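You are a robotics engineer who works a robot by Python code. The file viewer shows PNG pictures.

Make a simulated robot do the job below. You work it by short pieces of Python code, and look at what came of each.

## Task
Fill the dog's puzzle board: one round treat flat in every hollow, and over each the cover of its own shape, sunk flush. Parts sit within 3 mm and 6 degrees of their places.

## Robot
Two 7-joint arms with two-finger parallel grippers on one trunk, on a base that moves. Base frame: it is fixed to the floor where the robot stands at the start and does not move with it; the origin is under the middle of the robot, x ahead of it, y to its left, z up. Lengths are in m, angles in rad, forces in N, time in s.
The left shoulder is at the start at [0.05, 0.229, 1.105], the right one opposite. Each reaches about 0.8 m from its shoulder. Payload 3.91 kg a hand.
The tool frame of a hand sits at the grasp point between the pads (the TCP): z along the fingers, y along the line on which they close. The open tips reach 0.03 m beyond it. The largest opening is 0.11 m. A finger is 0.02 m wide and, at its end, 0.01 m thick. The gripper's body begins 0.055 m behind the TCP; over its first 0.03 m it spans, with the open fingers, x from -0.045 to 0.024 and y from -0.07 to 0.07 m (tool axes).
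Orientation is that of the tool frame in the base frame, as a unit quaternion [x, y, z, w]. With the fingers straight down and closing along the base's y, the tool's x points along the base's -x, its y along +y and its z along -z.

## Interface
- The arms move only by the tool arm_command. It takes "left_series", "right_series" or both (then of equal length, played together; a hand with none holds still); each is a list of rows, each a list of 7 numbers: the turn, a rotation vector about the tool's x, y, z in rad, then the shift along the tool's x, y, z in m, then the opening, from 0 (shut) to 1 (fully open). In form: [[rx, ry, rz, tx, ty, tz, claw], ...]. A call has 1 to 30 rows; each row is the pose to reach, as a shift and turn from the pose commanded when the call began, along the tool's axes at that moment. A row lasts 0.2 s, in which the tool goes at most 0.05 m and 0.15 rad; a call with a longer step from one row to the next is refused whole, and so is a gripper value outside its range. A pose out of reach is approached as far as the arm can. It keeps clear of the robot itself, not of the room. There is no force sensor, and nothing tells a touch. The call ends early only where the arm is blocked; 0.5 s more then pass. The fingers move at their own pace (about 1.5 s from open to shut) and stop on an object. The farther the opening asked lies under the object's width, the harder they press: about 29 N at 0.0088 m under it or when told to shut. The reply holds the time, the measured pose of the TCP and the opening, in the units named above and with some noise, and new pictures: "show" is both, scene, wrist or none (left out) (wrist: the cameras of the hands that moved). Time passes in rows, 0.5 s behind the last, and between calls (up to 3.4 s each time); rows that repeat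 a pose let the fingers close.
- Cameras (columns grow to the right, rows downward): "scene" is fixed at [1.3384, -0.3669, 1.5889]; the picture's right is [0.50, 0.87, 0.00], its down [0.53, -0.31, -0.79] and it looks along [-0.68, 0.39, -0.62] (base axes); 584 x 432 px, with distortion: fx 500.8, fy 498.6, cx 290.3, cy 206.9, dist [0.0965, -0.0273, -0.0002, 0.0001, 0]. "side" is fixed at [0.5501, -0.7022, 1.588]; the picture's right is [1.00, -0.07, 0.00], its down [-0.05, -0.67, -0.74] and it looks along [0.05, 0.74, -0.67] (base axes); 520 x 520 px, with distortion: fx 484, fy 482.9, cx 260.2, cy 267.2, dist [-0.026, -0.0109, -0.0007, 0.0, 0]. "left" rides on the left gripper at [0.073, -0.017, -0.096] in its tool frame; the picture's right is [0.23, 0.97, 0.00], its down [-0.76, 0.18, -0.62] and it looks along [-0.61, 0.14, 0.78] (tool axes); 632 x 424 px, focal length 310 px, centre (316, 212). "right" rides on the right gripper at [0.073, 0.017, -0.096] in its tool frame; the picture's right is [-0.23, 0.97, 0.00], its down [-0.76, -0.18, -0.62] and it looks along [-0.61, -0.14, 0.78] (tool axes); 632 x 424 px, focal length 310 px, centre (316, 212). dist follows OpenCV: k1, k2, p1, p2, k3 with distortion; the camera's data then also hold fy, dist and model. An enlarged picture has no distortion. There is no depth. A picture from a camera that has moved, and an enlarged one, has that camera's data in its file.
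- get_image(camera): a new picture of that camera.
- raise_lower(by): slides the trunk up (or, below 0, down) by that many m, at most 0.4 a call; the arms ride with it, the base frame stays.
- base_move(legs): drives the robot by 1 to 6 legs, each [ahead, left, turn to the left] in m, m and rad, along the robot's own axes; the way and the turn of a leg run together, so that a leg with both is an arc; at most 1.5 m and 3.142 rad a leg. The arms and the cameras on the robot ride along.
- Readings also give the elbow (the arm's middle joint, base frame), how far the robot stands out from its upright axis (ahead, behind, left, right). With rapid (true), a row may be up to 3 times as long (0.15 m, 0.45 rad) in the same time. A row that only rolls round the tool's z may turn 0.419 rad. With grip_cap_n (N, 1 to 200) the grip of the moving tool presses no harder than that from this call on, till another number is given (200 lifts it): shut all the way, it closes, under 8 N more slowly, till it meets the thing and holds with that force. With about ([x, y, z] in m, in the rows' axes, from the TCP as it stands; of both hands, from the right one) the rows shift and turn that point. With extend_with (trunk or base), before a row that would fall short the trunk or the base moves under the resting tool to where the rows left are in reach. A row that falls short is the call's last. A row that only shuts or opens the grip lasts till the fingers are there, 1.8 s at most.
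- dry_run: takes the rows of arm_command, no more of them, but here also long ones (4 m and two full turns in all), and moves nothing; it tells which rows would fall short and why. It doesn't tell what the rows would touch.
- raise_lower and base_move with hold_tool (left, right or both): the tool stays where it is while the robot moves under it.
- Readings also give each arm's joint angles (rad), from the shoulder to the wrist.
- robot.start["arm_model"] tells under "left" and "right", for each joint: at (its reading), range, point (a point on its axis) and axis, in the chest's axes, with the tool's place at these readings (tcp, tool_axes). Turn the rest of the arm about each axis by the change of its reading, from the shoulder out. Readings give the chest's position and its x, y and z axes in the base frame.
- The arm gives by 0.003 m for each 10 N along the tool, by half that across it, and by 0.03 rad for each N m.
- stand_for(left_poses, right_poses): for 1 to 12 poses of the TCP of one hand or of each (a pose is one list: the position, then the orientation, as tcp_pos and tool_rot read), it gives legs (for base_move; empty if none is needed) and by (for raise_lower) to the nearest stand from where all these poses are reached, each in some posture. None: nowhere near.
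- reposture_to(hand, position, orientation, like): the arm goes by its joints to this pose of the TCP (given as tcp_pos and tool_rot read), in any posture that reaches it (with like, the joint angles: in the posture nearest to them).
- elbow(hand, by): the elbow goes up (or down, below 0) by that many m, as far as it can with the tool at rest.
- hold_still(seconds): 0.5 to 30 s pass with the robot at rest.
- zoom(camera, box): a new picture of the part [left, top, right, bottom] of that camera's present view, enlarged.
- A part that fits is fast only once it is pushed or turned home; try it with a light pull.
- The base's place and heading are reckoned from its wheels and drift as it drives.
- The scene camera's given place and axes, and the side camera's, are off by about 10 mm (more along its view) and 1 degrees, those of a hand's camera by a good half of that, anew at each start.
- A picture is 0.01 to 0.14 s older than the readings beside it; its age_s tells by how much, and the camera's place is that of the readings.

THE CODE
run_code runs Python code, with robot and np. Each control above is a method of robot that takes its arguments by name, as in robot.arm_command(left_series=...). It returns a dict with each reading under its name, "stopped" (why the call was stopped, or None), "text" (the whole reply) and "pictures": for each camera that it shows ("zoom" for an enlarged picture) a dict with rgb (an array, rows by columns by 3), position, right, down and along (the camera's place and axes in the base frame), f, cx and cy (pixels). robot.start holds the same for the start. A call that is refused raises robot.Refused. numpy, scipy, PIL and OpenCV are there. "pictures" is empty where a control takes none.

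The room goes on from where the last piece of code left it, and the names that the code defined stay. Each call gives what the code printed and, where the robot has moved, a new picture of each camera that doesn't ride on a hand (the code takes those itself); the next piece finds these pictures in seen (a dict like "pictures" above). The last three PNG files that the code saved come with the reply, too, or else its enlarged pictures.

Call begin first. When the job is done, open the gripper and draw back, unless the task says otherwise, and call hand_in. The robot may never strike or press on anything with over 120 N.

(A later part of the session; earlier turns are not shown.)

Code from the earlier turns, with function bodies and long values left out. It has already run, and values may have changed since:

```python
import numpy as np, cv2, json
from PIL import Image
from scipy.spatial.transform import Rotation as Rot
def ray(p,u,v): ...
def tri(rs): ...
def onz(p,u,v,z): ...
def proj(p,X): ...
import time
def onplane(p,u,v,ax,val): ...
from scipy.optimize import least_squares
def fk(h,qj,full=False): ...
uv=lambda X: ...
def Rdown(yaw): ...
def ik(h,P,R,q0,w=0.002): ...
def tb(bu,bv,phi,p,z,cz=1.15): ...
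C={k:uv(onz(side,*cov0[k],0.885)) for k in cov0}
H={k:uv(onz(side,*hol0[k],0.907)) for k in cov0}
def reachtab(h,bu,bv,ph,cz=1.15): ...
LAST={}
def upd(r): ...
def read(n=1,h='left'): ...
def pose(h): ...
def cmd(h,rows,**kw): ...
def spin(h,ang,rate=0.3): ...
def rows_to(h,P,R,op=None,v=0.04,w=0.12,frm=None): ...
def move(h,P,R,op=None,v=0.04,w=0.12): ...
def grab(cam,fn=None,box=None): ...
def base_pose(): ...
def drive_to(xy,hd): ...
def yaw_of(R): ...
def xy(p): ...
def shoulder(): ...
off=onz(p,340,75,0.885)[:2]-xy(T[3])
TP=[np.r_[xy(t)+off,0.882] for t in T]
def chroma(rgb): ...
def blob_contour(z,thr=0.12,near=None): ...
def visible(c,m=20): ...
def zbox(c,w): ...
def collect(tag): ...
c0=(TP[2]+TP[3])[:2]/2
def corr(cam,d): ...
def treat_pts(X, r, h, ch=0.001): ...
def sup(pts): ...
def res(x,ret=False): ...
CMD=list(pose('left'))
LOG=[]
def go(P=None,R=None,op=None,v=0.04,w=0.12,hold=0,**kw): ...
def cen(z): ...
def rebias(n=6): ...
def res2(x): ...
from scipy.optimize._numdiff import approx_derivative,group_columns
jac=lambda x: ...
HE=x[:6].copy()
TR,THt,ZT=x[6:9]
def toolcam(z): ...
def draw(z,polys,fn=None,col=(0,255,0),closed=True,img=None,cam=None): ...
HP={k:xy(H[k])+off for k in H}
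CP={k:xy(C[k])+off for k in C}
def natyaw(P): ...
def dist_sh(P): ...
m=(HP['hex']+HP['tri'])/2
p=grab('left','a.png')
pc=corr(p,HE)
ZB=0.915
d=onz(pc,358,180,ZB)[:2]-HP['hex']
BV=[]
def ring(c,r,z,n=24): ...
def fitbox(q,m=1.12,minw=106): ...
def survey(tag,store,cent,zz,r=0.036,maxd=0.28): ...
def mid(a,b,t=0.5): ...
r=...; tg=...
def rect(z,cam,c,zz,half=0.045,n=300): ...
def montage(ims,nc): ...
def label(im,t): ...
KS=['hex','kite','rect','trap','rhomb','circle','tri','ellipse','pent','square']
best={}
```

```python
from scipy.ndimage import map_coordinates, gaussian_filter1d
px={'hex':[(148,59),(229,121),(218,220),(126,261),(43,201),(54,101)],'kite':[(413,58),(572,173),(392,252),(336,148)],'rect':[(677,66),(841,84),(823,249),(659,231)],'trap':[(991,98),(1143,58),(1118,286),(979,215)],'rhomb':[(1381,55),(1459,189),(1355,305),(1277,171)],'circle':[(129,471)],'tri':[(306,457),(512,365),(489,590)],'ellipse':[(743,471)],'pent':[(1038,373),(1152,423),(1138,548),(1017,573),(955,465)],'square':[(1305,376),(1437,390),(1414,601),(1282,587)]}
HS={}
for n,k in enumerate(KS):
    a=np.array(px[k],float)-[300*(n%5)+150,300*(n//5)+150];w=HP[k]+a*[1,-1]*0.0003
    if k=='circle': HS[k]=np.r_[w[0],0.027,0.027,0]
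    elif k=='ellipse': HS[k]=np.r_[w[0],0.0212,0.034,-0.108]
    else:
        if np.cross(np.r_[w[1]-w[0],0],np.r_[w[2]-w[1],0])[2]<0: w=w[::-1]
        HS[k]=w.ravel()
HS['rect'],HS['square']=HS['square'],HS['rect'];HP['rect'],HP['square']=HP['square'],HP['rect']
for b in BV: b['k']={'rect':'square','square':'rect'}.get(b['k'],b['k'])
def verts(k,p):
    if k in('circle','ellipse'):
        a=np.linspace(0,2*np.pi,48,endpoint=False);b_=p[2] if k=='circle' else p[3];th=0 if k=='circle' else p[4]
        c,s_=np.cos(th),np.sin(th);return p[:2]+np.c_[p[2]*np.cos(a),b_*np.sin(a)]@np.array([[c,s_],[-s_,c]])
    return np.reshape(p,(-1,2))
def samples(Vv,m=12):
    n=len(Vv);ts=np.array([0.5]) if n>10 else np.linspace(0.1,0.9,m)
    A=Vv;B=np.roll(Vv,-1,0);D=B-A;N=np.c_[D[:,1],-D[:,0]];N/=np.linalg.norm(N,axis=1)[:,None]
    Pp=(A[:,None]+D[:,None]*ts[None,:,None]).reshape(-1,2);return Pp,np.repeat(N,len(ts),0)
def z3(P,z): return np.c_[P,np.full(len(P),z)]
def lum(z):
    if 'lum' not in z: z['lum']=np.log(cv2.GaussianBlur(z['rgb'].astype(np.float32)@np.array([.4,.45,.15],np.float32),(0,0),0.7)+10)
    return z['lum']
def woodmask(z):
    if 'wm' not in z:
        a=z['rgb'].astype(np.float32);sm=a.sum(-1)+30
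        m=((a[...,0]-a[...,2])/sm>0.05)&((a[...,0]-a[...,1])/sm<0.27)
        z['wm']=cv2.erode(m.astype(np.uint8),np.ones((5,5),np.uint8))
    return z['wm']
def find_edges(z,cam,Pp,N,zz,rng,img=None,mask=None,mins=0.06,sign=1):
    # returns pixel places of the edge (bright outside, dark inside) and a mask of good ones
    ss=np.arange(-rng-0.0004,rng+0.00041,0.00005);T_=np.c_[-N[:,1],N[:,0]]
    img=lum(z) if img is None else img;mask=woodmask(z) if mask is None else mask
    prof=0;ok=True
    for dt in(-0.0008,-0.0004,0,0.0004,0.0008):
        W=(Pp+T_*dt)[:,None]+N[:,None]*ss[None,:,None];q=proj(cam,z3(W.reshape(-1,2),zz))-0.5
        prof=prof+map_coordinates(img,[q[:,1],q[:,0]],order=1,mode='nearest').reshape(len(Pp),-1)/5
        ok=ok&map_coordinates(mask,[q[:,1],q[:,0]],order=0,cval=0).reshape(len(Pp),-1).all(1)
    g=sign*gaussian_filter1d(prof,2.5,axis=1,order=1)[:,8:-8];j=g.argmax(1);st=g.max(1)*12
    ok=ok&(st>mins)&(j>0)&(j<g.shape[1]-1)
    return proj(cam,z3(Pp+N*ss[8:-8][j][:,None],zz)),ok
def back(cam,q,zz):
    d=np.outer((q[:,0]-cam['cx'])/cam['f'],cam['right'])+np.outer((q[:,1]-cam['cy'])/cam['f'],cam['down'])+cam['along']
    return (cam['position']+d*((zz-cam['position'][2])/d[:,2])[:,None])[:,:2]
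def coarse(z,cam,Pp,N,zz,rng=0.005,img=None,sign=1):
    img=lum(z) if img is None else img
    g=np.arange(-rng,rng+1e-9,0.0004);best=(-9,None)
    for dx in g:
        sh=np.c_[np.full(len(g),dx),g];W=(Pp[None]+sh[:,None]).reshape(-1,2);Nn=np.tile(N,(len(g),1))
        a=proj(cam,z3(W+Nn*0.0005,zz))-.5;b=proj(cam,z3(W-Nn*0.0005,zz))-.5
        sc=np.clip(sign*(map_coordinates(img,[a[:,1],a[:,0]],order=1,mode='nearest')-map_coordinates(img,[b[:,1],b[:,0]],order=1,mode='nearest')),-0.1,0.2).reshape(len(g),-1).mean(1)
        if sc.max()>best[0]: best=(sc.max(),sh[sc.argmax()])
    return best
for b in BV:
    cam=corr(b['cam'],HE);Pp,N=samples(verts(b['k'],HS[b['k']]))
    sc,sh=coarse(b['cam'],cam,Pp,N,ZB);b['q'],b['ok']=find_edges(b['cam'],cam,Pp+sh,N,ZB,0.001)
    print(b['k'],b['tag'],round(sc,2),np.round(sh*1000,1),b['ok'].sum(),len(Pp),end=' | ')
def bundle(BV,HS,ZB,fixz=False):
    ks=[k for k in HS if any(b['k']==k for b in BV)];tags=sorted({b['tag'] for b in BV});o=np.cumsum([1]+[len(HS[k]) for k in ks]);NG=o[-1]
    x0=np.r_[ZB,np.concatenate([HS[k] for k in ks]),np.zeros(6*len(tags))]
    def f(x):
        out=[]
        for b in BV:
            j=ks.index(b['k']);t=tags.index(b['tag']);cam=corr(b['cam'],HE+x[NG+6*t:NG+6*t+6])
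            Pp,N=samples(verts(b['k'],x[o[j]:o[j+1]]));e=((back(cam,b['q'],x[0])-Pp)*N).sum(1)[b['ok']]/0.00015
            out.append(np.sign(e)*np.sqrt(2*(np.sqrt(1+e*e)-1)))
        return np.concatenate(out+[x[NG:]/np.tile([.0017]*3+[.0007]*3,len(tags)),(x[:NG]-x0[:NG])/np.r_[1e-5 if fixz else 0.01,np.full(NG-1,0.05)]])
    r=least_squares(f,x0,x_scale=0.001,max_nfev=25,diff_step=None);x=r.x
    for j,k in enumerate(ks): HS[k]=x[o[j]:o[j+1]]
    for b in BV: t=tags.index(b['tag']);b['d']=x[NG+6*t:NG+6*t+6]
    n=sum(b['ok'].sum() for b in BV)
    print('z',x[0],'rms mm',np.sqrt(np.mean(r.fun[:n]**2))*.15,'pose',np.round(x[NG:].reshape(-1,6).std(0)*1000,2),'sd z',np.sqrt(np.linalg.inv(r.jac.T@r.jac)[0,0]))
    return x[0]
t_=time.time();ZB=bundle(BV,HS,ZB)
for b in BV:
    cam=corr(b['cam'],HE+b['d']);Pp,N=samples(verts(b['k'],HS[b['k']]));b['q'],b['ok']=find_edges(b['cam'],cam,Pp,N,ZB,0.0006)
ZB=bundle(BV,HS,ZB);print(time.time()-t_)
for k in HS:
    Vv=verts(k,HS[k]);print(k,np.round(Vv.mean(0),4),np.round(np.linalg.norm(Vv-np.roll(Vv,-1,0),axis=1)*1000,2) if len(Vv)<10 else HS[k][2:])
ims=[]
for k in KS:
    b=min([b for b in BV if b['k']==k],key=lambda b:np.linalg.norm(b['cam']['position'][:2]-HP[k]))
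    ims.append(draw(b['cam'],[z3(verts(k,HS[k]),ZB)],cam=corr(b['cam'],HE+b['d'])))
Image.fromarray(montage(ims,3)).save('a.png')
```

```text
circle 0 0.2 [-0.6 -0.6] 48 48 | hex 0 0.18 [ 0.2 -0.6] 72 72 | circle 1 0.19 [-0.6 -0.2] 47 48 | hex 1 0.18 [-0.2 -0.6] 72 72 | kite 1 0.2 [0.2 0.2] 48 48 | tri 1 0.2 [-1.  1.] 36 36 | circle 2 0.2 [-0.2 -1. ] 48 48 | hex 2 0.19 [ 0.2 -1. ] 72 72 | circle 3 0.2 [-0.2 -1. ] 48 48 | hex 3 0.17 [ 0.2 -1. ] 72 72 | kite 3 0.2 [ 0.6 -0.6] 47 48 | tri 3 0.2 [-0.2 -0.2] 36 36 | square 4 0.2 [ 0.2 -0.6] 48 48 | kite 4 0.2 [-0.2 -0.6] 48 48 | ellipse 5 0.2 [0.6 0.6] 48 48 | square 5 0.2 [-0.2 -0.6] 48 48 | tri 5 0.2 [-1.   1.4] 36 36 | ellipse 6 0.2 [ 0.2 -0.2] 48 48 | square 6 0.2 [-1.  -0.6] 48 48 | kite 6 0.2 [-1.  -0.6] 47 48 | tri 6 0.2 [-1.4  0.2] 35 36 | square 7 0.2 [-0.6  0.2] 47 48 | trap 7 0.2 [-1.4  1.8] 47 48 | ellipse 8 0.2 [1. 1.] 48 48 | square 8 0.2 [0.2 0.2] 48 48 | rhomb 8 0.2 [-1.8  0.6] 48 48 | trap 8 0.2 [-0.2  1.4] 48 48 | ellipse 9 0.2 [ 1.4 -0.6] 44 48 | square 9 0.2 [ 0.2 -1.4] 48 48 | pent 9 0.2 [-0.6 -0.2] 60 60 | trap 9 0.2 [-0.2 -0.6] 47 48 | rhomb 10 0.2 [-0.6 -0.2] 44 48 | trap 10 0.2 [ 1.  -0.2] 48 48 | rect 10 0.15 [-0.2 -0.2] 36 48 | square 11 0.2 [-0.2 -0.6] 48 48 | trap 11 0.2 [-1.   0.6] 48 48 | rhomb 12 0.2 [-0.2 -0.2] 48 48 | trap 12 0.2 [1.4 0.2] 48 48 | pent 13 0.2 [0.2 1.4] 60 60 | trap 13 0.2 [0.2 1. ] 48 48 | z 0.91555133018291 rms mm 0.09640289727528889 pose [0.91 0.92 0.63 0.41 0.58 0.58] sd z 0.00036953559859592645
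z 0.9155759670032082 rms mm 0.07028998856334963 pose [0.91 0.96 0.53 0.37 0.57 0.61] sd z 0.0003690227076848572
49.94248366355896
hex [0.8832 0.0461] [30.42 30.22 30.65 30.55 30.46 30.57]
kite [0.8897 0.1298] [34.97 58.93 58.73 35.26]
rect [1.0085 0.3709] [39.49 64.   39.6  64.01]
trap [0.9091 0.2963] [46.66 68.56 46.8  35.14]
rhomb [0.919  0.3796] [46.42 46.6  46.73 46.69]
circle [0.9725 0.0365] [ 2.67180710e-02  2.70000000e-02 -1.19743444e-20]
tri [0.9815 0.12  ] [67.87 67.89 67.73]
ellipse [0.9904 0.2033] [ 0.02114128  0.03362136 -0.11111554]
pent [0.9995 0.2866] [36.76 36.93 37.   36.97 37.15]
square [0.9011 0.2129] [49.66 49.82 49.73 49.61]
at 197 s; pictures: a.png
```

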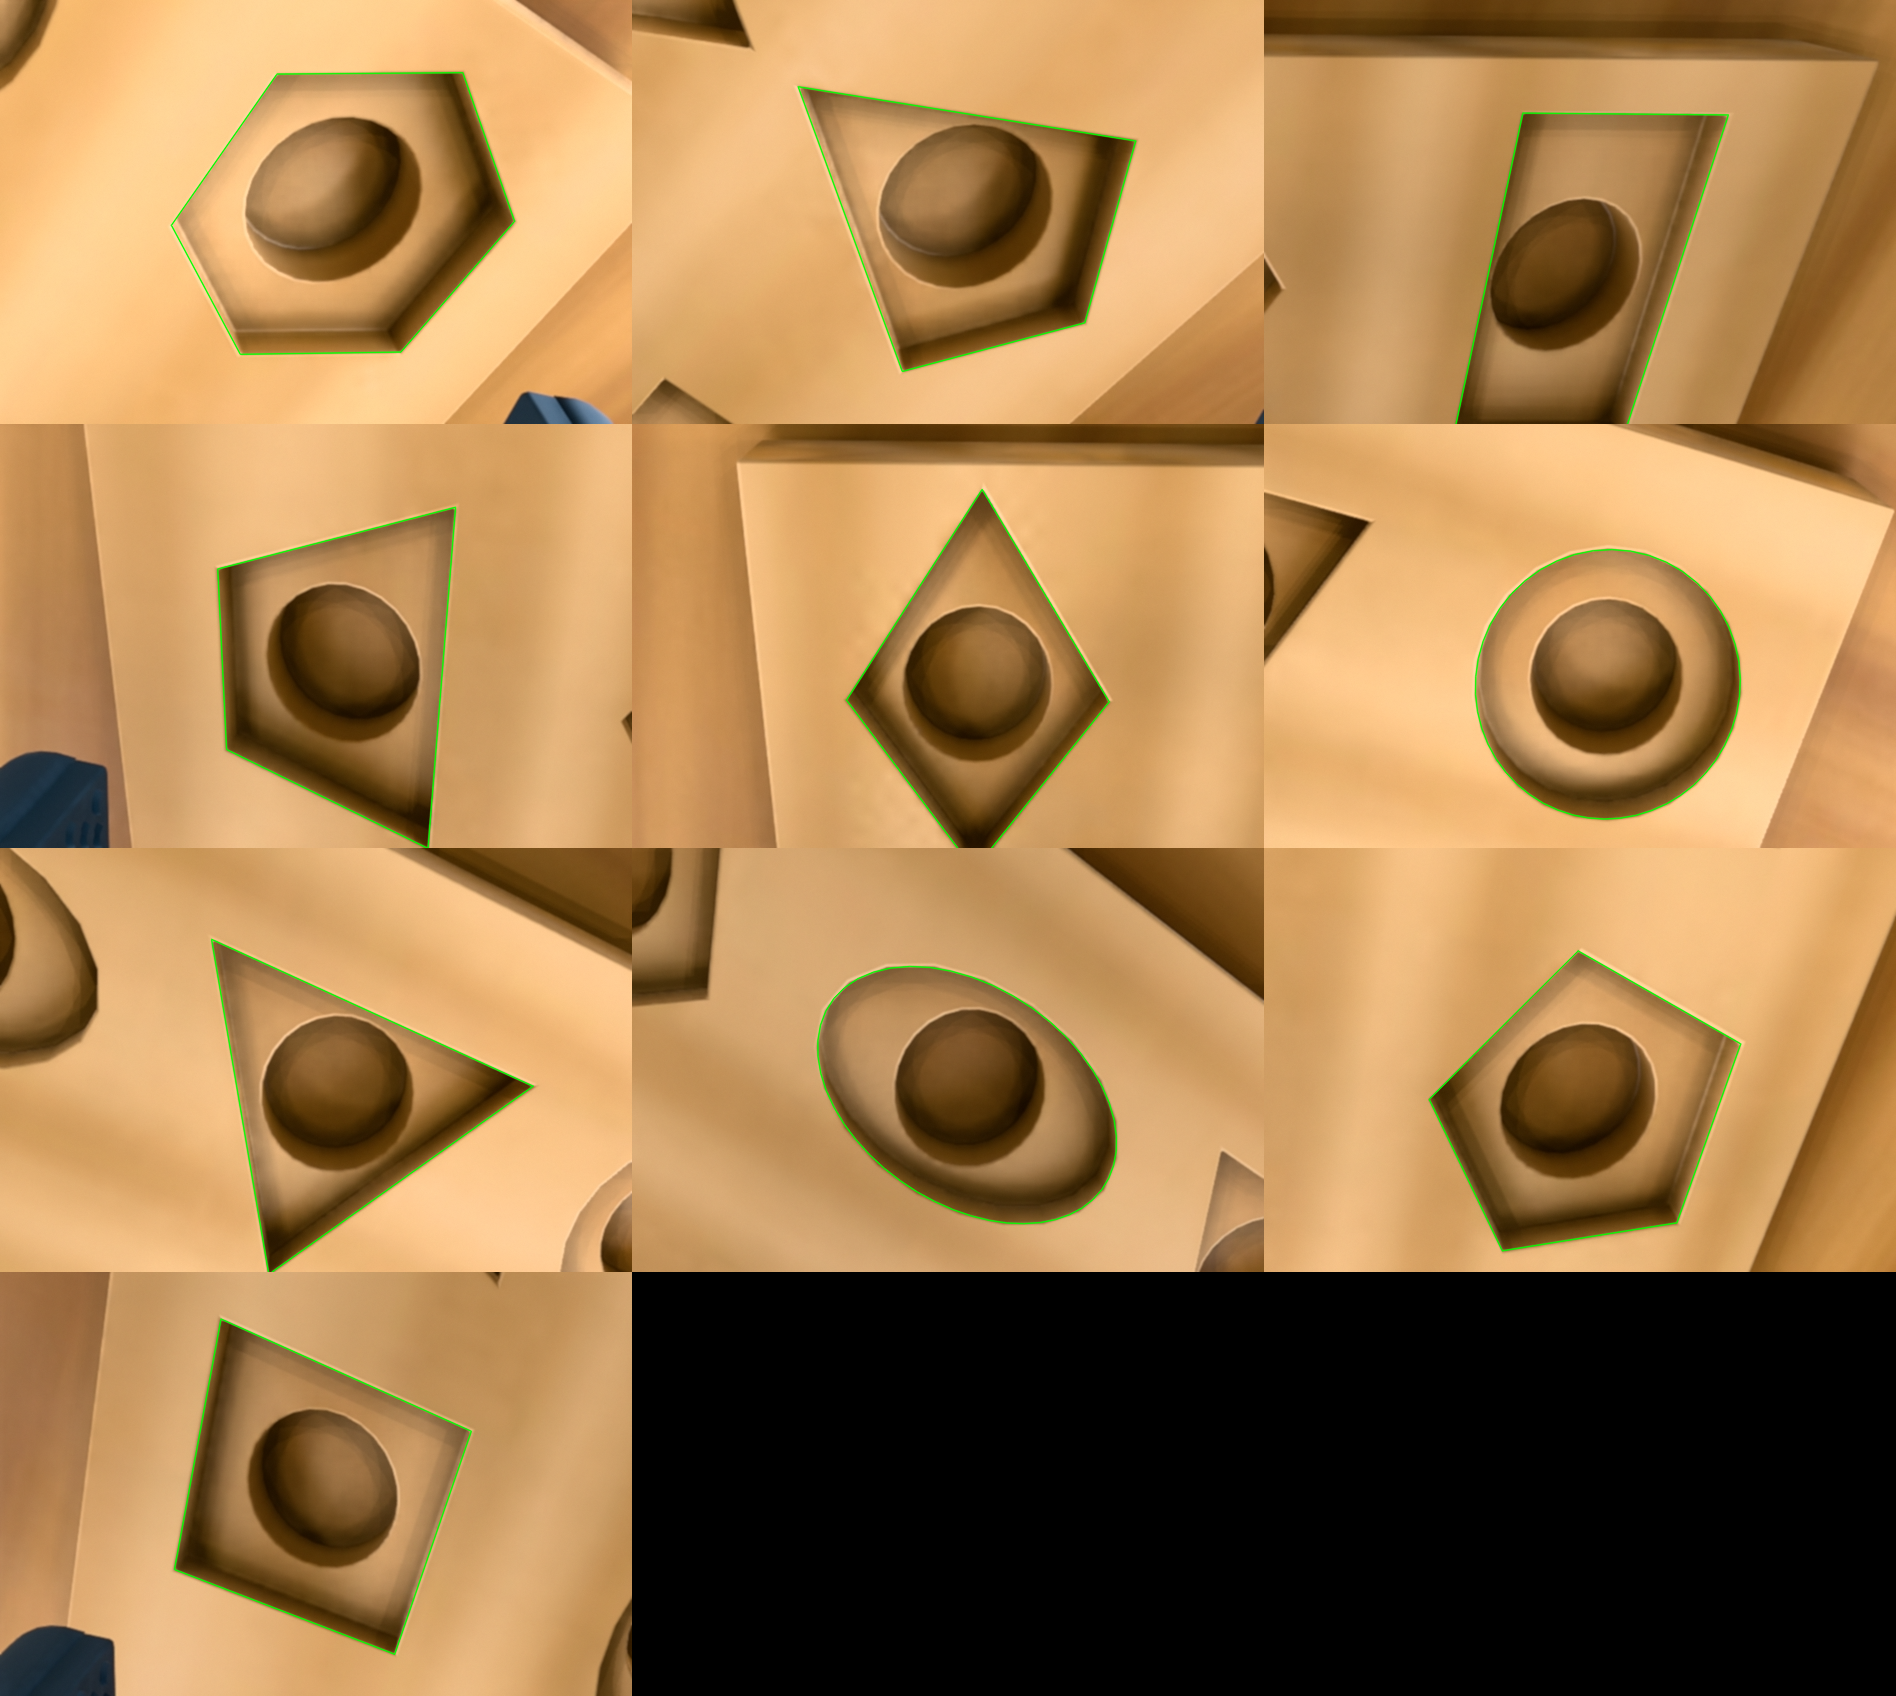

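```python
def centroid(Vv):
    x,y=Vv.T;x1,y1=np.roll(x,-1),np.roll(y,-1);cr=x*y1-x1*y;return np.array([((x+x1)*cr).sum(),((y+y1)*cr).sum()])/(3*cr.sum())
hc={}
for k in ['hex','square','circle','tri','ellipse','pent','rhomb','rect']: hc[k]=verts(k,HS[k]).mean(0)
hc['kite']=(hc['hex']+hc['square'])/2;hc['trap']=(hc['square']+hc['rhomb'])/2
for b in BV:
    cam=corr(b['cam'],HE+b['d']);Pp,N=samples(verts('circle',np.r_[hc[b['k']],0.0158,0,0]))
    sc,sh=coarse(b['cam'],cam,Pp,N,ZB-0.008,0.003);b['q2'],b['ok2']=find_edges(b['cam'],cam,Pp+sh,N,ZB-0.008,0.0008)
def f(x):
    out=[]
    for b in BV:
        j=KS.index(b['k']);cam=corr(b['cam'],HE+b['d']);w=back(cam,b['q2'][b['ok2']],x[0]);out.append((np.linalg.norm(w-x[2+2*j:4+2*j],axis=1)-x[1])*1000)
    return np.concatenate(out)
r=least_squares(f,np.r_[ZB-.008,.0158,np.concatenate([hc[k] for k in KS])],x_scale=0.001,loss='cauchy',f_scale=0.15)
ZL,RH=r.x[:2];print(ZB-ZL,RH,np.median(np.abs(r.fun)))
HC={k:r.x[2+2*j:4+2*j] for j,k in enumerate(KS)}
for k in KS: print(k,np.round(HC[k],4),np.round((HC[k]-hc[k])*1000,2),np.round((HC[k]-centroid(verts(k,HS[k])))*1000,2))
ims=[]
for b in [b for b in BV if (b['k'],b['tag']) in (('hex',1),('circle',0),('square',4),('kite',4))]:
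    cam=corr(b['cam'],HE+b['d']);im=draw(b['cam'],[ring(HC[b['k']],RH,ZL,48)],cam=cam)
    for dz,col in((0.010,(255,0,0)),(0.013,(0,0,255))): im=draw(b['cam'],[ring(HC[b['k']],RH,ZL-dz,48)],cam=cam,col=col,img=im)
    ims.append(im)
Image.fromarray(montage(ims,2)).save('a.png')
```

```text
0.008896644409358556 0.015741723136650083 0.05164515584022908
hex [0.8832 0.0462] [0.05 0.05] [0.01 0.03]
kite [0.8922 0.1295] [0.02 0.05] [-0.16  0.03]
rect [1.0085 0.3701] [-0.02 -0.82] [-0.02 -0.83]
trap [0.9101 0.2962] [0.07 0.01] [-1.3   0.19]
rhomb [0.9191 0.3796] [ 0.06 -0.  ] [ 0.04 -0.02]
circle [0.9726 0.0366] [0.07 0.04] [0.07 0.04]
tri [0.9816 0.12  ] [0.1  0.05] [0.1  0.05]
ellipse [0.9905 0.2034] [0.08 0.04] [0.08 0.04]
pent [0.9995 0.2867] [0.06 0.03] [ 0.05 -0.  ]
square [0.9011 0.2128] [ 0.01 -0.01] [-0.01 -0.01]
at 197 s; pictures: a.png
```

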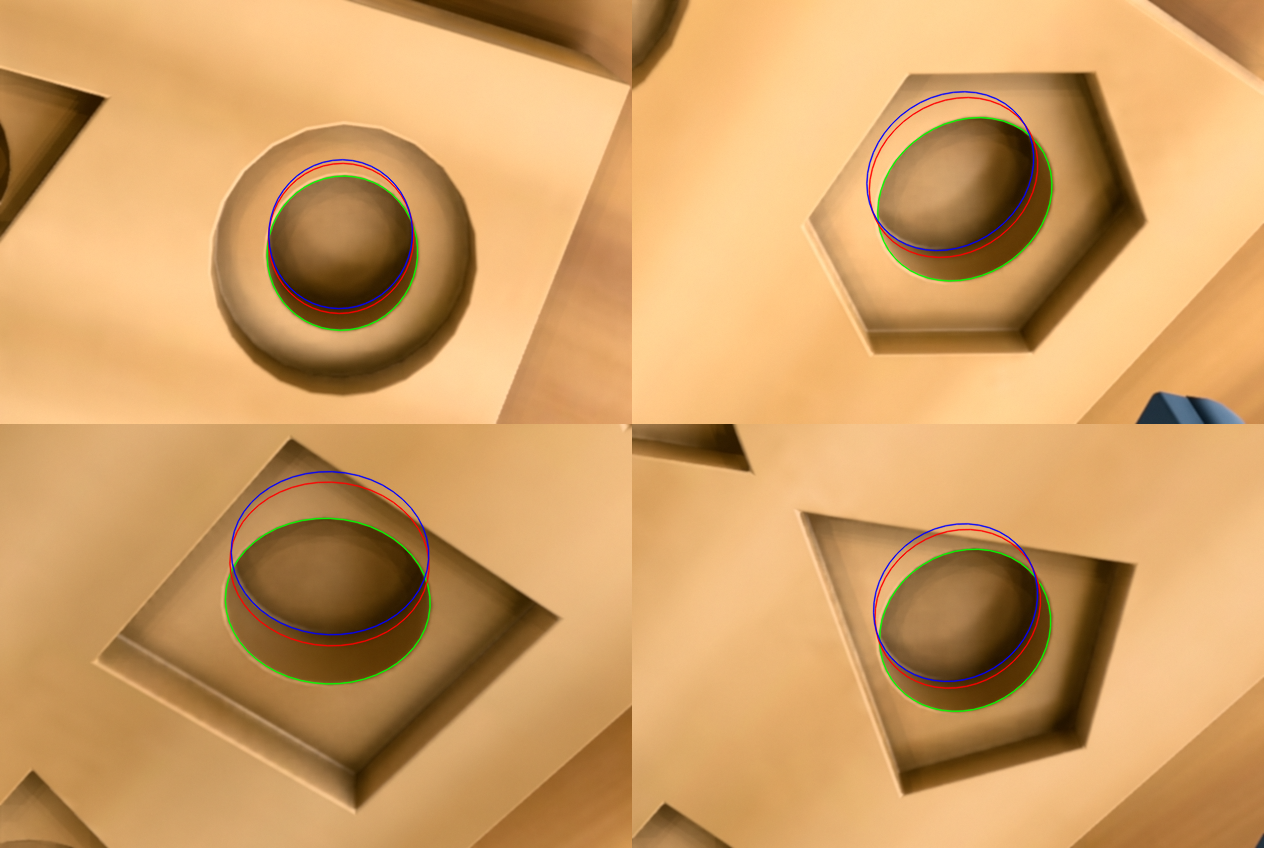

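```python
def worldcam(z,P,R):
    t=toolcam(z);o=dict(t);o['position']=P+R@t['position']
    for a in('right','down','along'): o[a]=R@t[a]
    return o
def boxpts(x,y0,y1,z0,z1): return np.array([[a,b,c] for a in(-x,x) for b in(y0,y1) for c in(z0,z1)])
def fillhull(m,q):
    cv2.fillConvexPoly(m,cv2.convexHull(np.round(q-.5).astype(np.int32)),1)
def fingermask(z,w=None):
    w=LAST['left_width'] if w is None else w;tc=toolcam(z);m=np.zeros(z['rgb'].shape[:2],np.uint8)
    for sg in(1,-1):
        fillhull(m,proj(tc,boxpts(0.0115,sg*(w/2-0.0012),sg*(w/2+0.0135),0.0,0.0312)))
        fillhull(m,proj(tc,boxpts(0.0135,sg*(w/2-0.0012),sg*(w/2+0.019),-0.05,0.008)))
    sc=z['f']/309.6;q=(np.array([(0,250),(632,330),(632,424),(0,424)])-[316,212])*sc+[z['cx'],z['cy']]
    fillhull(m,q);return m
def hull_dist(mod,pts):
    h=cv2.convexHull(mod.astype(np.float32),returnPoints=False)[:,0];A=mod[h];D=np.roll(A,-1,0)-A
    L=np.linalg.norm(D,axis=1);k=L>1e-6;A,D,L=A[k],D[k],L[k];N=np.c_[D[:,1],-D[:,0]]/L[:,None]
    if ((A-A.mean(0))*N).sum()<0: N=-N
    return (pts@N.T-(A*N).sum(1)).max(1)
def treat_tool(X): # X: centre of the underside in the tool frame (z down)
    return X+treat_pts(np.zeros(3),TR,THt)*[1,1,-1]
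def see_treat(X0,sz=0.001,fn=None,rng=0.012):
    tc=toolcam({'f':309.6,'cx':316.,'cy':212.})
    z=grab('left',None,zbox(proj(tc,X0-[0,0,THt/2])[0],150));tc=toolcam(z);fm=fingermask(z)
    c=cv2.GaussianBlur(chroma(z['rgb']),(0,0),1.0);a=z['rgb'].astype(float)
    m=((c>0.12)&((a[...,1]-a[...,2])/(a.sum(-1)+30)>0.04)).astype(np.uint8)
    n,lab,st,ce=cv2.connectedComponentsWithStats(m);pr=proj(tc,X0-[0,0,THt/2])[0]
    i=min([i for i in range(1,n) if st[i,4]>5000],key=lambda i:np.hypot(*(ce[i]-pr)))
    k=max(cv2.findContours((lab==i).astype(np.uint8),cv2.RETR_EXTERNAL,cv2.CHAIN_APPROX_NONE)[0],key=len)[:,0]
    k=k[(fm[k[:,1],k[:,0]]==0)&(k[:,0]>1)&(k[:,0]<630)&(k[:,1]>1)&(k[:,1]<422)][::2]+0.5
    o,d=ray(tc,*ce[i]);X1=o+d*(X0[2]-THt/2-o[2])/d[2];X1[2]=X0[2];mm=0.16/z['f']
    f=lambda X:np.r_[(hull_dist(proj(tc,treat_tool(X)),k)+0.4)*mm/0.0004,(X[2]-X0[2])/sz]
    r=least_squares(f,X1,x_scale=0.001,loss='soft_l1',diff_step=None,jac=lambda X:approx_derivative(f,X,abs_step=2e-5))
    if fn:
        im=z['rgb'].copy();q=proj(tc,treat_tool(r.x))-.5;cv2.polylines(im,[cv2.convexHull(np.round(q).astype(np.int32))],True,(0,255,0),1)
        cv2.drawContours(im,cv2.findContours(fm,cv2.RETR_EXTERNAL,cv2.CHAIN_APPROX_NONE)[0],-1,(255,0,255),1)
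        Image.fromarray(im).save(fn)
    return r.x,np.sqrt(np.mean(r.fun[:-1]**2))*0.4,len(k)
def totool(X): return CMD[1].T@(np.array(X)-CMD[0])
def toworld(X): return CMD[0]+CMD[1]@np.array(X)
ZS=1.0 # travel height of the TCP
print(rebias(10))
go([*HP['square'],1.03],Rdown(3.2))
i=4;X=TP[i];print(dist_sh(X),natyaw(X))
go([*X[:2],1.02],Rdown(2.6),op=0.42)
r=go([*X[:2],ZT+0.03+0.03],hold=3);print(r['left_joint angles'],r['left_elbow'])
X0=totool([*X[:2],ZT]);Xt,e,n=see_treat(X0,fn='a.png');print(X0,Xt,e,n,LOG[-1])
```

```text
[-0.4 -0.1  0.7  2.2  0.   1.1]
0.4645117529514184 2.485676753653263
[1.29, 0.958, -1.197, 1.552, -1.74, 1.705, 0.895] [0.7417, 0.1056, 1.0984]
[8.14651217e-18 2.12073210e-17 6.00000000e-02] [-0.00074953 -0.00014567  0.06034281] 0.07178130539716723 310 [ 0.00022674 -0.00039109 -0.00097598 -0.00106997 -0.00385413  0.0031247 ]
at 202 s; pictures: scene, side, a.png
```

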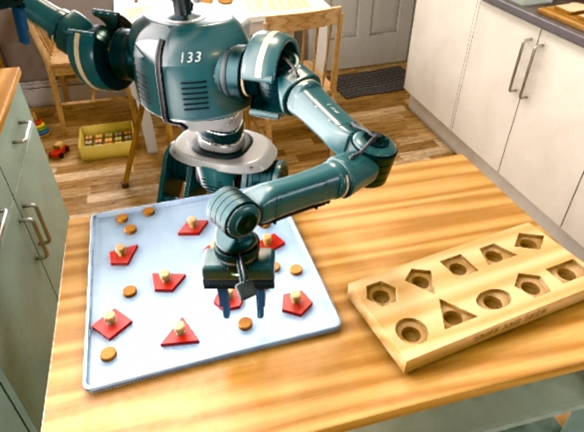

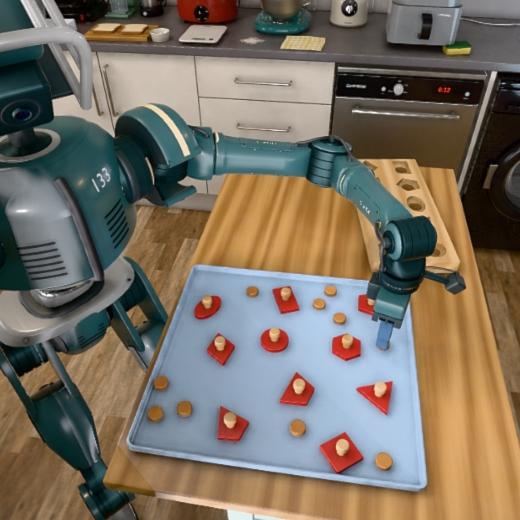

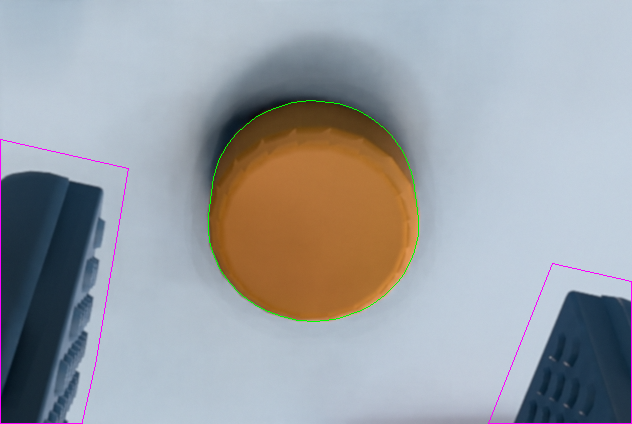

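```python
GD=0.0338
Xw=toworld(Xt)
go([*Xw[:2],ZT+GD+0.008],v=0.02,hold=1)
go([*Xw[:2],ZT+GD],v=0.01,hold=3)
Xt,e,n=see_treat(totool([*Xw[:2],ZT]),fn='a.png');print(Xt,e,n,np.round(LOG[-1]*1000,1))
d=CMD[1]@(Xt-[0,0,GD])
if np.abs(d).max()>0.0005:
    go(CMD[0]+d,hold=3);Xt,e,n=see_treat(np.array([0,0,GD]),fn='a.png');print(Xt,e,n,np.round(LOG[-1]*1000,1))
r=go(op=0.0,hold=4,grip_cap_n=12);print(r['left_width'],r['time_s'])
Xt,e,n=see_treat(np.array([0,0,GD]),fn='b.png');print(Xt,e,n)
r=go(CMD[0]+[0,0,0.04],v=0.02,hold=2);print(r['left_width'])
Xt,e,n=see_treat(Xt,fn='c.png');print(Xt,e,n)
```

```text
[-0.00016675  0.00044495  0.03478272] 0.07426829157427538 353 [-0.3 -0.1  0.2 -1.1 -3.9  3.1]
[-0.0001283  -0.0004684   0.03378041] 0.07502394428058565 356 [-0.  -0.   0.6 -1.1 -3.9  3.1]
0.0235 207.0
[-0.00035359  0.00012043  0.03412267] 0.07696135095402623 189
0.0235
[-0.00043401  0.00028925  0.03395484] 0.14917135008622176 190
at 208 s; pictures: scene, side, a.png, b.png, c.png
```

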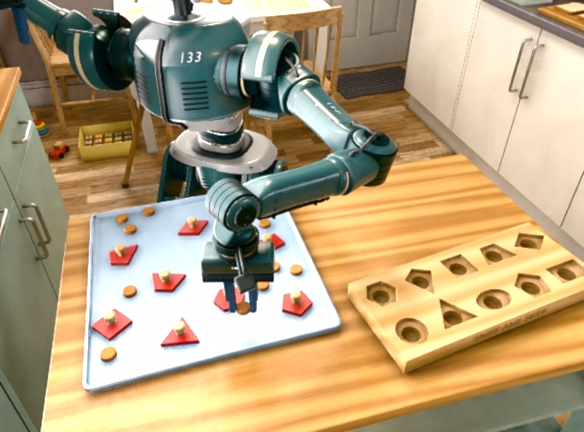

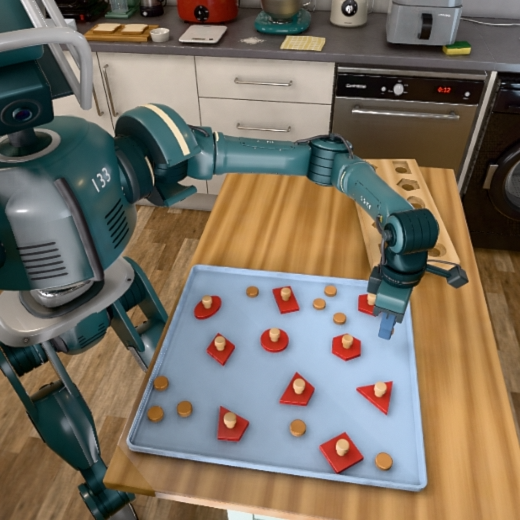

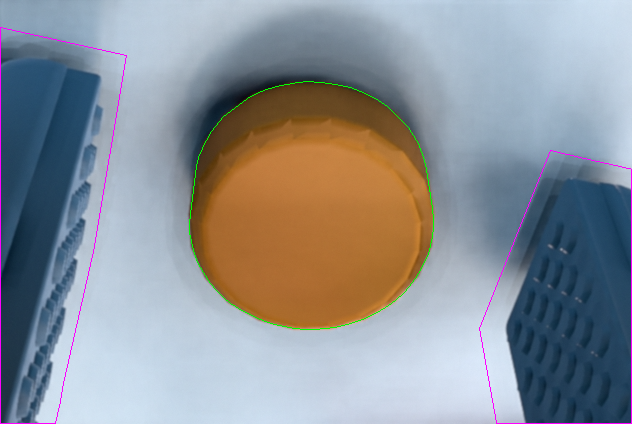

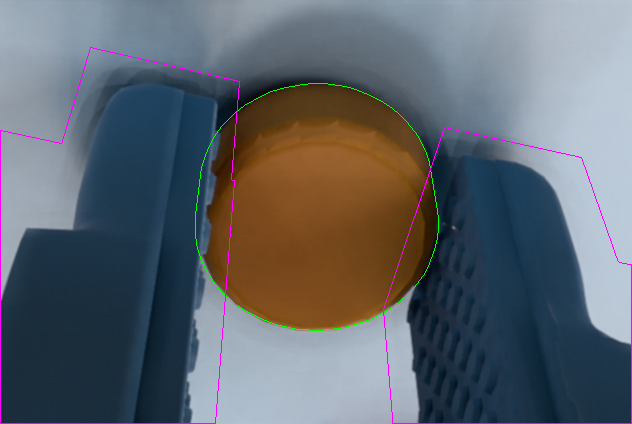

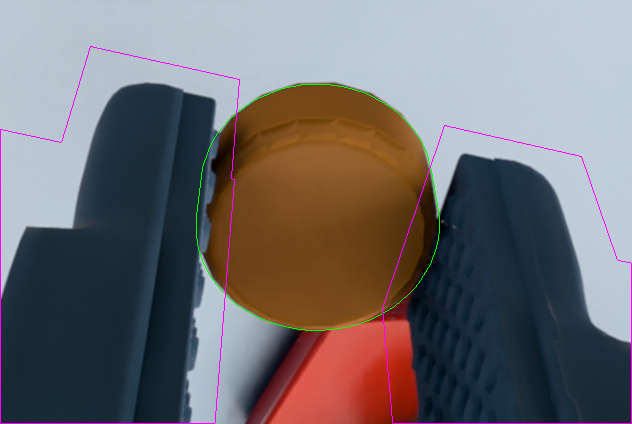

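```python
HS['rect']=None
ax=(HC['rhomb']-HC['hex']);ax/=np.linalg.norm(ax);ay=np.array([ax[1],-ax[0]])
HS['rect']=np.array([HC['rect']+a*ax*0.0328+b*ay*0.01977 for a,b in((-1,-1),(-1,1),(1,1),(1,-1))]).ravel()
Vv=verts('rect',HS['rect']);print(np.cross(np.r_[Vv[1]-Vv[0],0],np.r_[Vv[2]-Vv[1],0])[2])
BOFF=np.zeros(3) # board frame minus commanded frame (shift), kept from the last fix
COVERED=set()
def pose_of(d,P,R): return P+d[:3],Rot.from_rotvec(d[3:]).as_matrix()@R
def locate(k0,held=None,nmax=4,fn=None,rng=0.004,sp=0.0012):
    """tool pose in the board's frame; held: points in the tool frame that hide things"""
    P0,R0=CMD[0]+BOFF,CMD[1];full=worldcam({'f':309.6,'cx':316.,'cy':212.},P0,R0);vs=[]
    for k in sorted(KS,key=lambda k:np.linalg.norm(HC[k]-HC[k0])):
        if len(vs)>=nmax or np.linalg.norm(HC[k]-HC[k0])>0.2: break
        Vv=verts(k,HS[k])
        if ((z3(Vv,ZB)-full['position'])@full['along']).min()<0.06: continue
        q=proj(full,z3(HC[k]+(Vv-HC[k])*1.2,ZB));ins=(q[:,0]>0)&(q[:,0]<632)&(q[:,1]>0)&(q[:,1]<250+q[:,0]*0.12)
        if ins.mean()<0.45: continue
        q=np.clip(q,[0,0],[632,424]);z=grab('left',None,fitbox(q,1.05));m=fingermask(z)
        if held is not None:
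            m2=np.zeros_like(m);fillhull(m2,proj(toolcam(z),held));m|=cv2.dilate(m2,np.ones((7,7),np.uint8))
        z['mask']=woodmask(z)&(1-m);vs.append((k,z))
    d=np.zeros(6);feats=[]
    for k,z in vs:
        Pp,N=samples(verts(k,HS[k]));feats.append((z,Pp,N,ZB))
        if k not in COVERED: Pp,N=samples(verts('circle',np.r_[HC[k],RH,0,0]));feats.append((z,Pp[::2],N[::2],ZL))
    # coarse shift shared by all views
    g=np.arange(-rng,rng+1e-9,0.0004);S_=np.zeros((len(g),len(g)))
    for z,Pp,N,zz in feats:
        cam=worldcam(z,P0,R0)
        for a_,dx in enumerate(g):
            sh=np.c_[np.full(len(g),dx),g];W=(Pp[None]+sh[:,None]).reshape(-1,2);Nn=np.tile(N,(len(g),1))
            a=proj(cam,z3(W+Nn*0.0006,zz))-.5;b=proj(cam,z3(W-Nn*0.0006,zz))-.5
            mc=lambda im,q,o:map_coordinates(im,[q[:,1],q[:,0]],order=o,cval=0)
            S_[a_]+=(np.clip(mc(lum(z),a,1)-mc(lum(z),b,1),-0.1,0.2)*mc(z['mask'],a,0)*mc(z['mask'],b,0)).reshape(len(g),-1).sum(1)
    a_,b_=np.unravel_index(S_.argmax(),S_.shape);d[:2]=-g[a_],-g[b_]
    sig=np.array([0.01,0.01,sp,0.004,0.004,0.01])
    for rg in(0.0012,0.0006):
        ob=[]
        for z,Pp,N,zz in feats:
            q,ok=find_edges(z,worldcam(z,*pose_of(d,P0,R0)),Pp,N,zz,rg,mask=z['mask']);ob.append((z,q[ok],Pp[ok],N[ok],zz))
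        def f(d):
            P,R=pose_of(d,P0,R0);e=np.concatenate([((back(worldcam(z,P,R),q,zz)-Pp)*N).sum(1) for z,q,Pp,N,zz in ob])/0.00012
            return np.r_[np.sign(e)*np.sqrt(np.log1p(e*e))*0.4,d/sig]
        r=least_squares(f,d,x_scale=0.001,jac=lambda d:approx_derivative(f,d,abs_step=1e-6,method='2-point'),max_nfev=30);d=r.x
    P,R=pose_of(d,P0,R0);e=np.concatenate([((back(worldcam(z,P,R),q,zz)-Pp)*N).sum(1) for z,q,Pp,N,zz in ob])
    info=dict(n=len(e),med=round(float(np.median(np.abs(e)))*1000,3),ks=[k for k,z in vs],d=np.round(d*1000,1))
    if fn:
        ims=[]
        for k,z in vs:
            cam=worldcam(z,P,R);im=draw(z,[z3(verts(k,HS[k]),ZB)]+([] if k in COVERED else [ring(HC[k],RH,ZL,48)]),cam=cam)
            ims.append(im)
        Image.fromarray(montage(ims,2)).save(fn)
    locate.views=vs
    return P,R,info
go(CMD[0]*[1,1,0]+[0,0,ZS])
r=upd(robot.elbow(hand='left',by=0.12));print(r['left_elbow'],r['left_joint angles'],r['left_tcp_pos'],CMD[0])
k='circle';R=Rdown(2.9)
go([*HC[k],ZS],R)
go([*HC[k],ZB+0.034+0.012],v=0.02,hold=3)
t_=time.time();P,R,info=locate(k,treat_tool(Xt),fn='a.png');print(info,(P+R@Xt-np.r_[HC[k],ZB])*1000,LOG[-1]*1000,time.time()-t_)
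```

```text
0.002593823999999996
[0.7316, 0.1053, 1.2343] [2.072, 0.906, -2.166, 1.545, -1.265, 1.398, 0.866] [0.7994, -0.1844, 1.0003] [ 0.80073383 -0.18479301  1.        ]
{'n': 114, 'med': 0.051, 'ks': ['circle', 'tri', 'hex'], 'd': array([ 1. , -0.1,  0.7,  1.9, -0.1, -6.5])} [ 0.52360119 -0.16733088 12.74772772] [ 0.7279738   1.21825714  0.824033    0.24089319  1.98450046 -2.90211638] 3.430299758911133
at 214 s; pictures: scene, side, a.png
```

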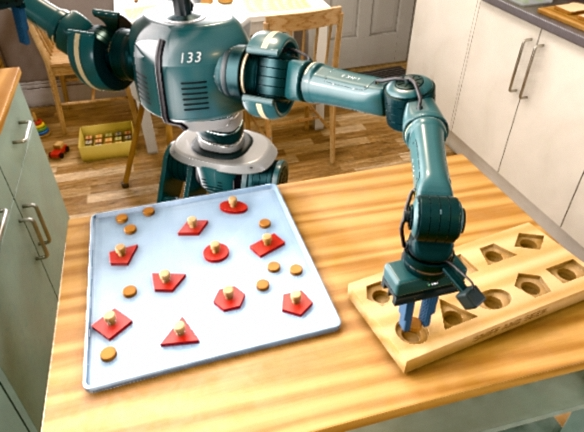

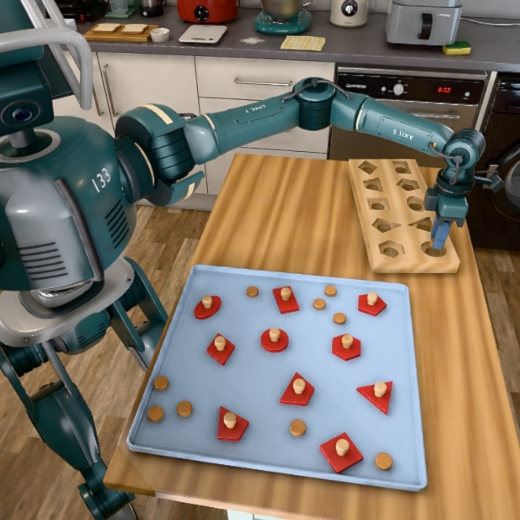

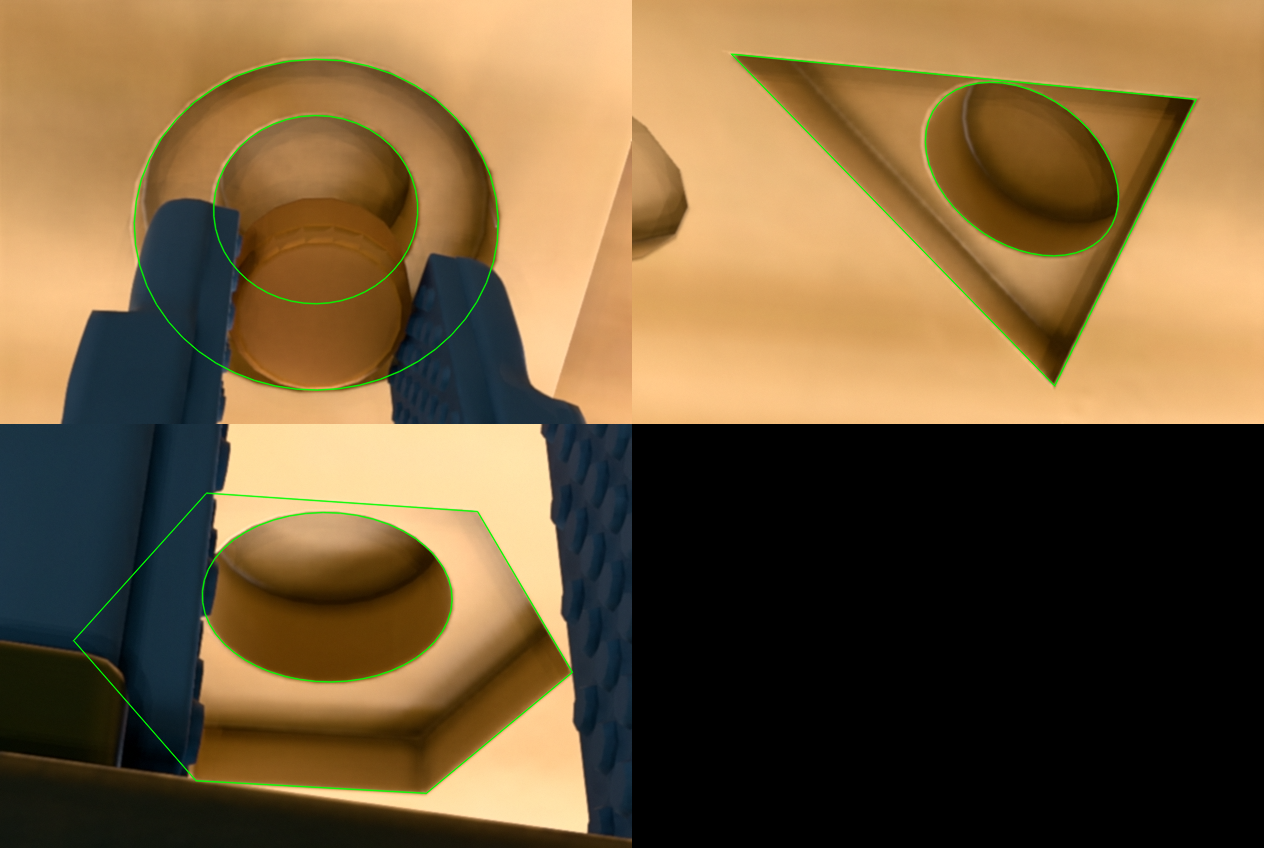

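```python
def servo_treat(k,Xt,zt,tol=0.0004,n=4):
    for it in range(n):
        P,R,info=locate(k,treat_tool(Xt));e=np.r_[HC[k]-(P+R@Xt)[:2],zt-(P+R@np.array([0,0,0.03]))[2]]
        print('  err',np.round(e*1000,2),info)
        if np.abs(e[:2]).max()<tol and abs(e[2])<0.0007: return True
        go(CMD[0]+e,v=0.01,hold=3)
    return False
go(CMD[0]+[-0.0005,0.0002,-0.0135],v=0.01,hold=3)
ok=servo_treat(k,Xt,ZB+0.0015)
r=go(op=0.031/0.11,hold=3);print(r['left_width'])
P,R,info=locate(k,None,fn='a.png',nmax=2);print(info)
go(CMD[0]+[0,0,0.03],v=0.02);go(op=0.42,hold=3)
P,R,info=locate(k,None,fn='b.png',nmax=2);print(info)
```

```text
err [-0.03 -0.2  -1.95] {'n': 104, 'med': 0.057, 'ks': ['circle', 'tri', 'hex'], 'd': array([ 1. ,  0.1,  0.9,  2.5,  0.6, -6.5])}
  err [0.52 0.78 0.23] {'n': 87, 'med': 0.052, 'ks': ['circle', 'tri'], 'd': array([ 0.5, -0.7,  0.7,  3.7, -0.7, -6.4])}
  err [-0.01 -0.1   0.24] {'n': 87, 'med': 0.058, 'ks': ['circle', 'tri'], 'd': array([ 0.5, -0.6,  0.5,  3.4, -0.8, -6.2])}
0.0316
{'n': 94, 'med': 0.065, 'ks': ['circle', 'tri'], 'd': array([ 0.5, -0.6,  0.4,  4.1, -1.3, -6. ])}
{'n': 121, 'med': 0.055, 'ks': ['circle', 'tri'], 'd': array([ 0.8,  0.5,  0.3,  3.2, -1. , -5.2])}
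at 220 s; pictures: scene, side, a.png, b.png
```

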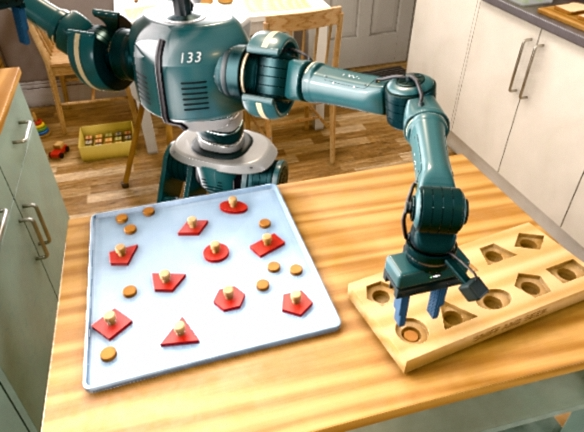

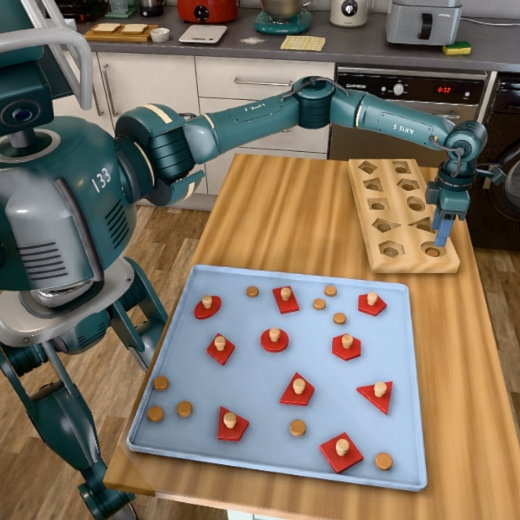

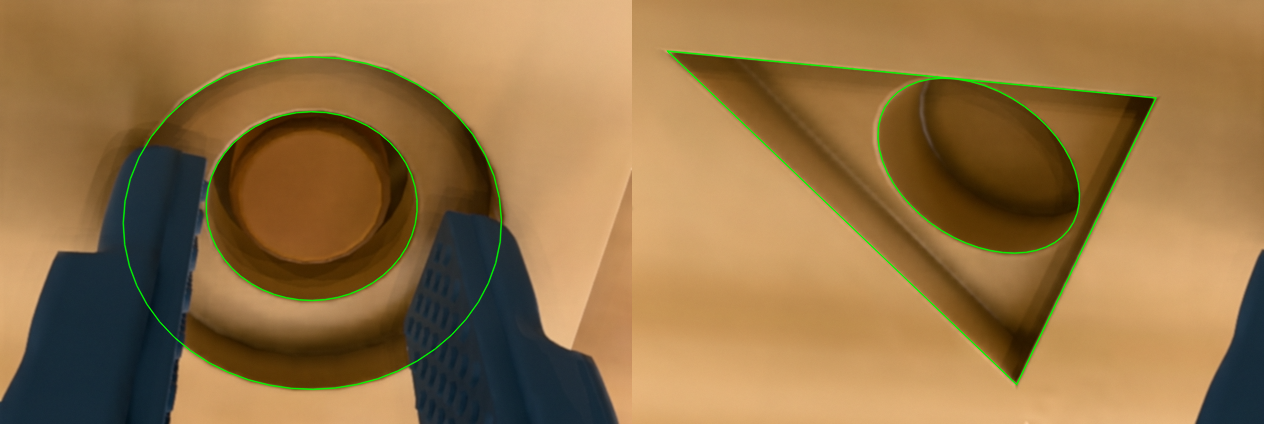

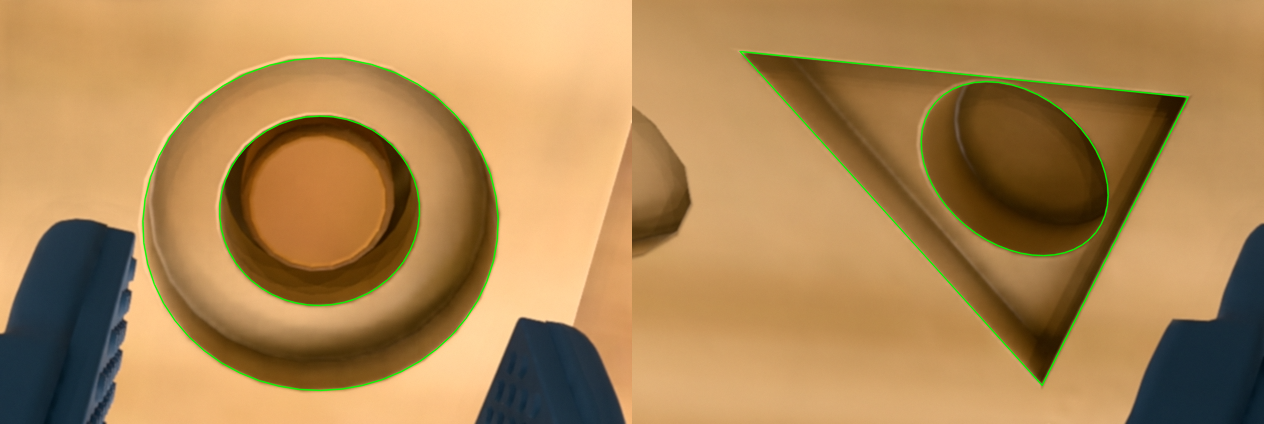

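```python
def check_treat(k,P,R,z):
    cam=worldcam(z,P,R);zt=ZL-0.013+THt-0.001;Pp,N=samples(verts('circle',np.r_[HC[k],TR,0,0]))
    img=cv2.GaussianBlur(np.log(z['rgb'][...,0].astype(np.float32)+10),(0,0),0.8)
    away=(N@(HC[k]-cam['position'][:2]))>-0.3*np.linalg.norm(HC[k]-cam['position'][:2]);Pp,N=Pp[away],N[away]
    sc,sh=coarse(z,cam,Pp,N,zt,0.0036,img=img,sign=-1)
    q,ok=find_edges(z,cam,Pp+sh,N,zt,0.0006,img=img,mask=np.ones(img.shape,np.uint8),sign=-1,mins=0.03);w=back(cam,q[ok],zt)
    r=least_squares(lambda c:(np.linalg.norm(w-c,axis=1)-TR)*1000,HC[k]+sh,x_scale=0.001,loss='cauchy',f_scale=0.2)
    im=draw(z,[ring(r.x,TR,zt,48)],cam=cam);im=draw(z,[ring(HC[k],RH,ZL,48)],cam=cam,img=im,col=(0,0,255))
    return np.round((r.x-HC[k])*1000,2),round(float(np.median(np.abs(r.fun))),2),im
o,e,im=check_treat(k,P,R,locate.views[0][1]);print(o,e);Image.fromarray(im).save('a.png')
FILLED={'circle':o};GONE={4}
go(CMD[0]*[1,1,0]+[0,0,1.03],op=1.0)
for k in CP: CP[k]=xy(C[k])+off+[0.001,-0.003]
CV=[];tg=100;fulls=[]
def cm(a,b): return (CP[a]+CP[b])/2
for P,dy in [(CP['pent'],0),(CP['hex'],0),(CP['hex'],1.2),(CP['tri'],0),(cm('tri','kite'),-1.0),(cm('square','kite'),0.6),(cm('square','kite'),0),(CP['kite'],-0.2),(cm('trap','kite'),0),(CP['trap'],-0.8),(cm('circle','kite'),0.8),(cm('circle','hex'),0),(cm('circle','hex'),1.2),(cm('rect','pent'),0),(cm('rect','circle'),1.2)]:
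    r=go([*P,1.04],Rdown(natyaw(P)+dy),hold=3);print(tg,survey(tg,CV,CP,0.895,r=0.048,maxd=0.32),r['left_joint angles']);tg+=1
    fulls.append(grab('left'))
Image.fromarray(montage([fulls[i]['rgb'] for i in (3,6,8,9)],2)).save('b.png')
```

```text
[0.55 0.24] 0.06
100 ['pent'] [2.162, 1.225, -2.026, 1.71, -1.365, 1.648, 0.878]
101 ['circle', 'hex'] [2.084, 0.922, -1.99, 1.717, -1.272, 1.527, 0.845]
102 ['rect', 'hex', 'kite'] [2.135, 0.906, -2.063, 1.717, -1.244, 1.491, 2.039]
103 ['hex', 'tri', 'square'] [1.92, 0.574, -1.913, 1.182, -1.246, 1.555, 0.579]
104 ['hex', 'kite'] [1.916, 0.632, -1.822, 1.468, -1.292, 1.559, -0.276]
105 ['kite', 'trap'] [1.979, 0.436, -1.941, 1.37, -1.175, 1.47, 1.246]
106 ['kite'] [1.934, 0.449, -1.871, 1.363, -1.222, 1.511, 0.661]
107 ['circle', 'kite', 'trap'] [1.995, 0.611, -1.874, 1.681, -1.236, 1.485, 0.614]
108 ['rhomb', 'kite', 'trap'] [1.986, 0.463, -1.843, 1.67, -1.211, 1.463, 0.803]
109 ['trap'] [1.909, 0.311, -1.728, 1.614, -1.253, 1.511, -0.012]
110 ['rhomb'] [2.128, 0.745, -1.977, 1.923, -1.197, 1.426, 1.716]
111 ['circle'] [2.11, 0.941, -1.958, 1.944, -1.26, 1.515, 0.962]
112 ['circle', 'kite'] [2.204, 0.916, -2.073, 1.944, -1.218, 1.459, 2.14]
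113 ['rect'] [2.251, 1.304, -2.053, 2.046, -1.342, 1.655, 1.049]
114 ['rhomb', 'circle'] [2.29, 1.086, -2.054, 2.246, -1.22, 1.51, 2.311]
at 256 s; pictures: scene, side, a.png, b.png
```

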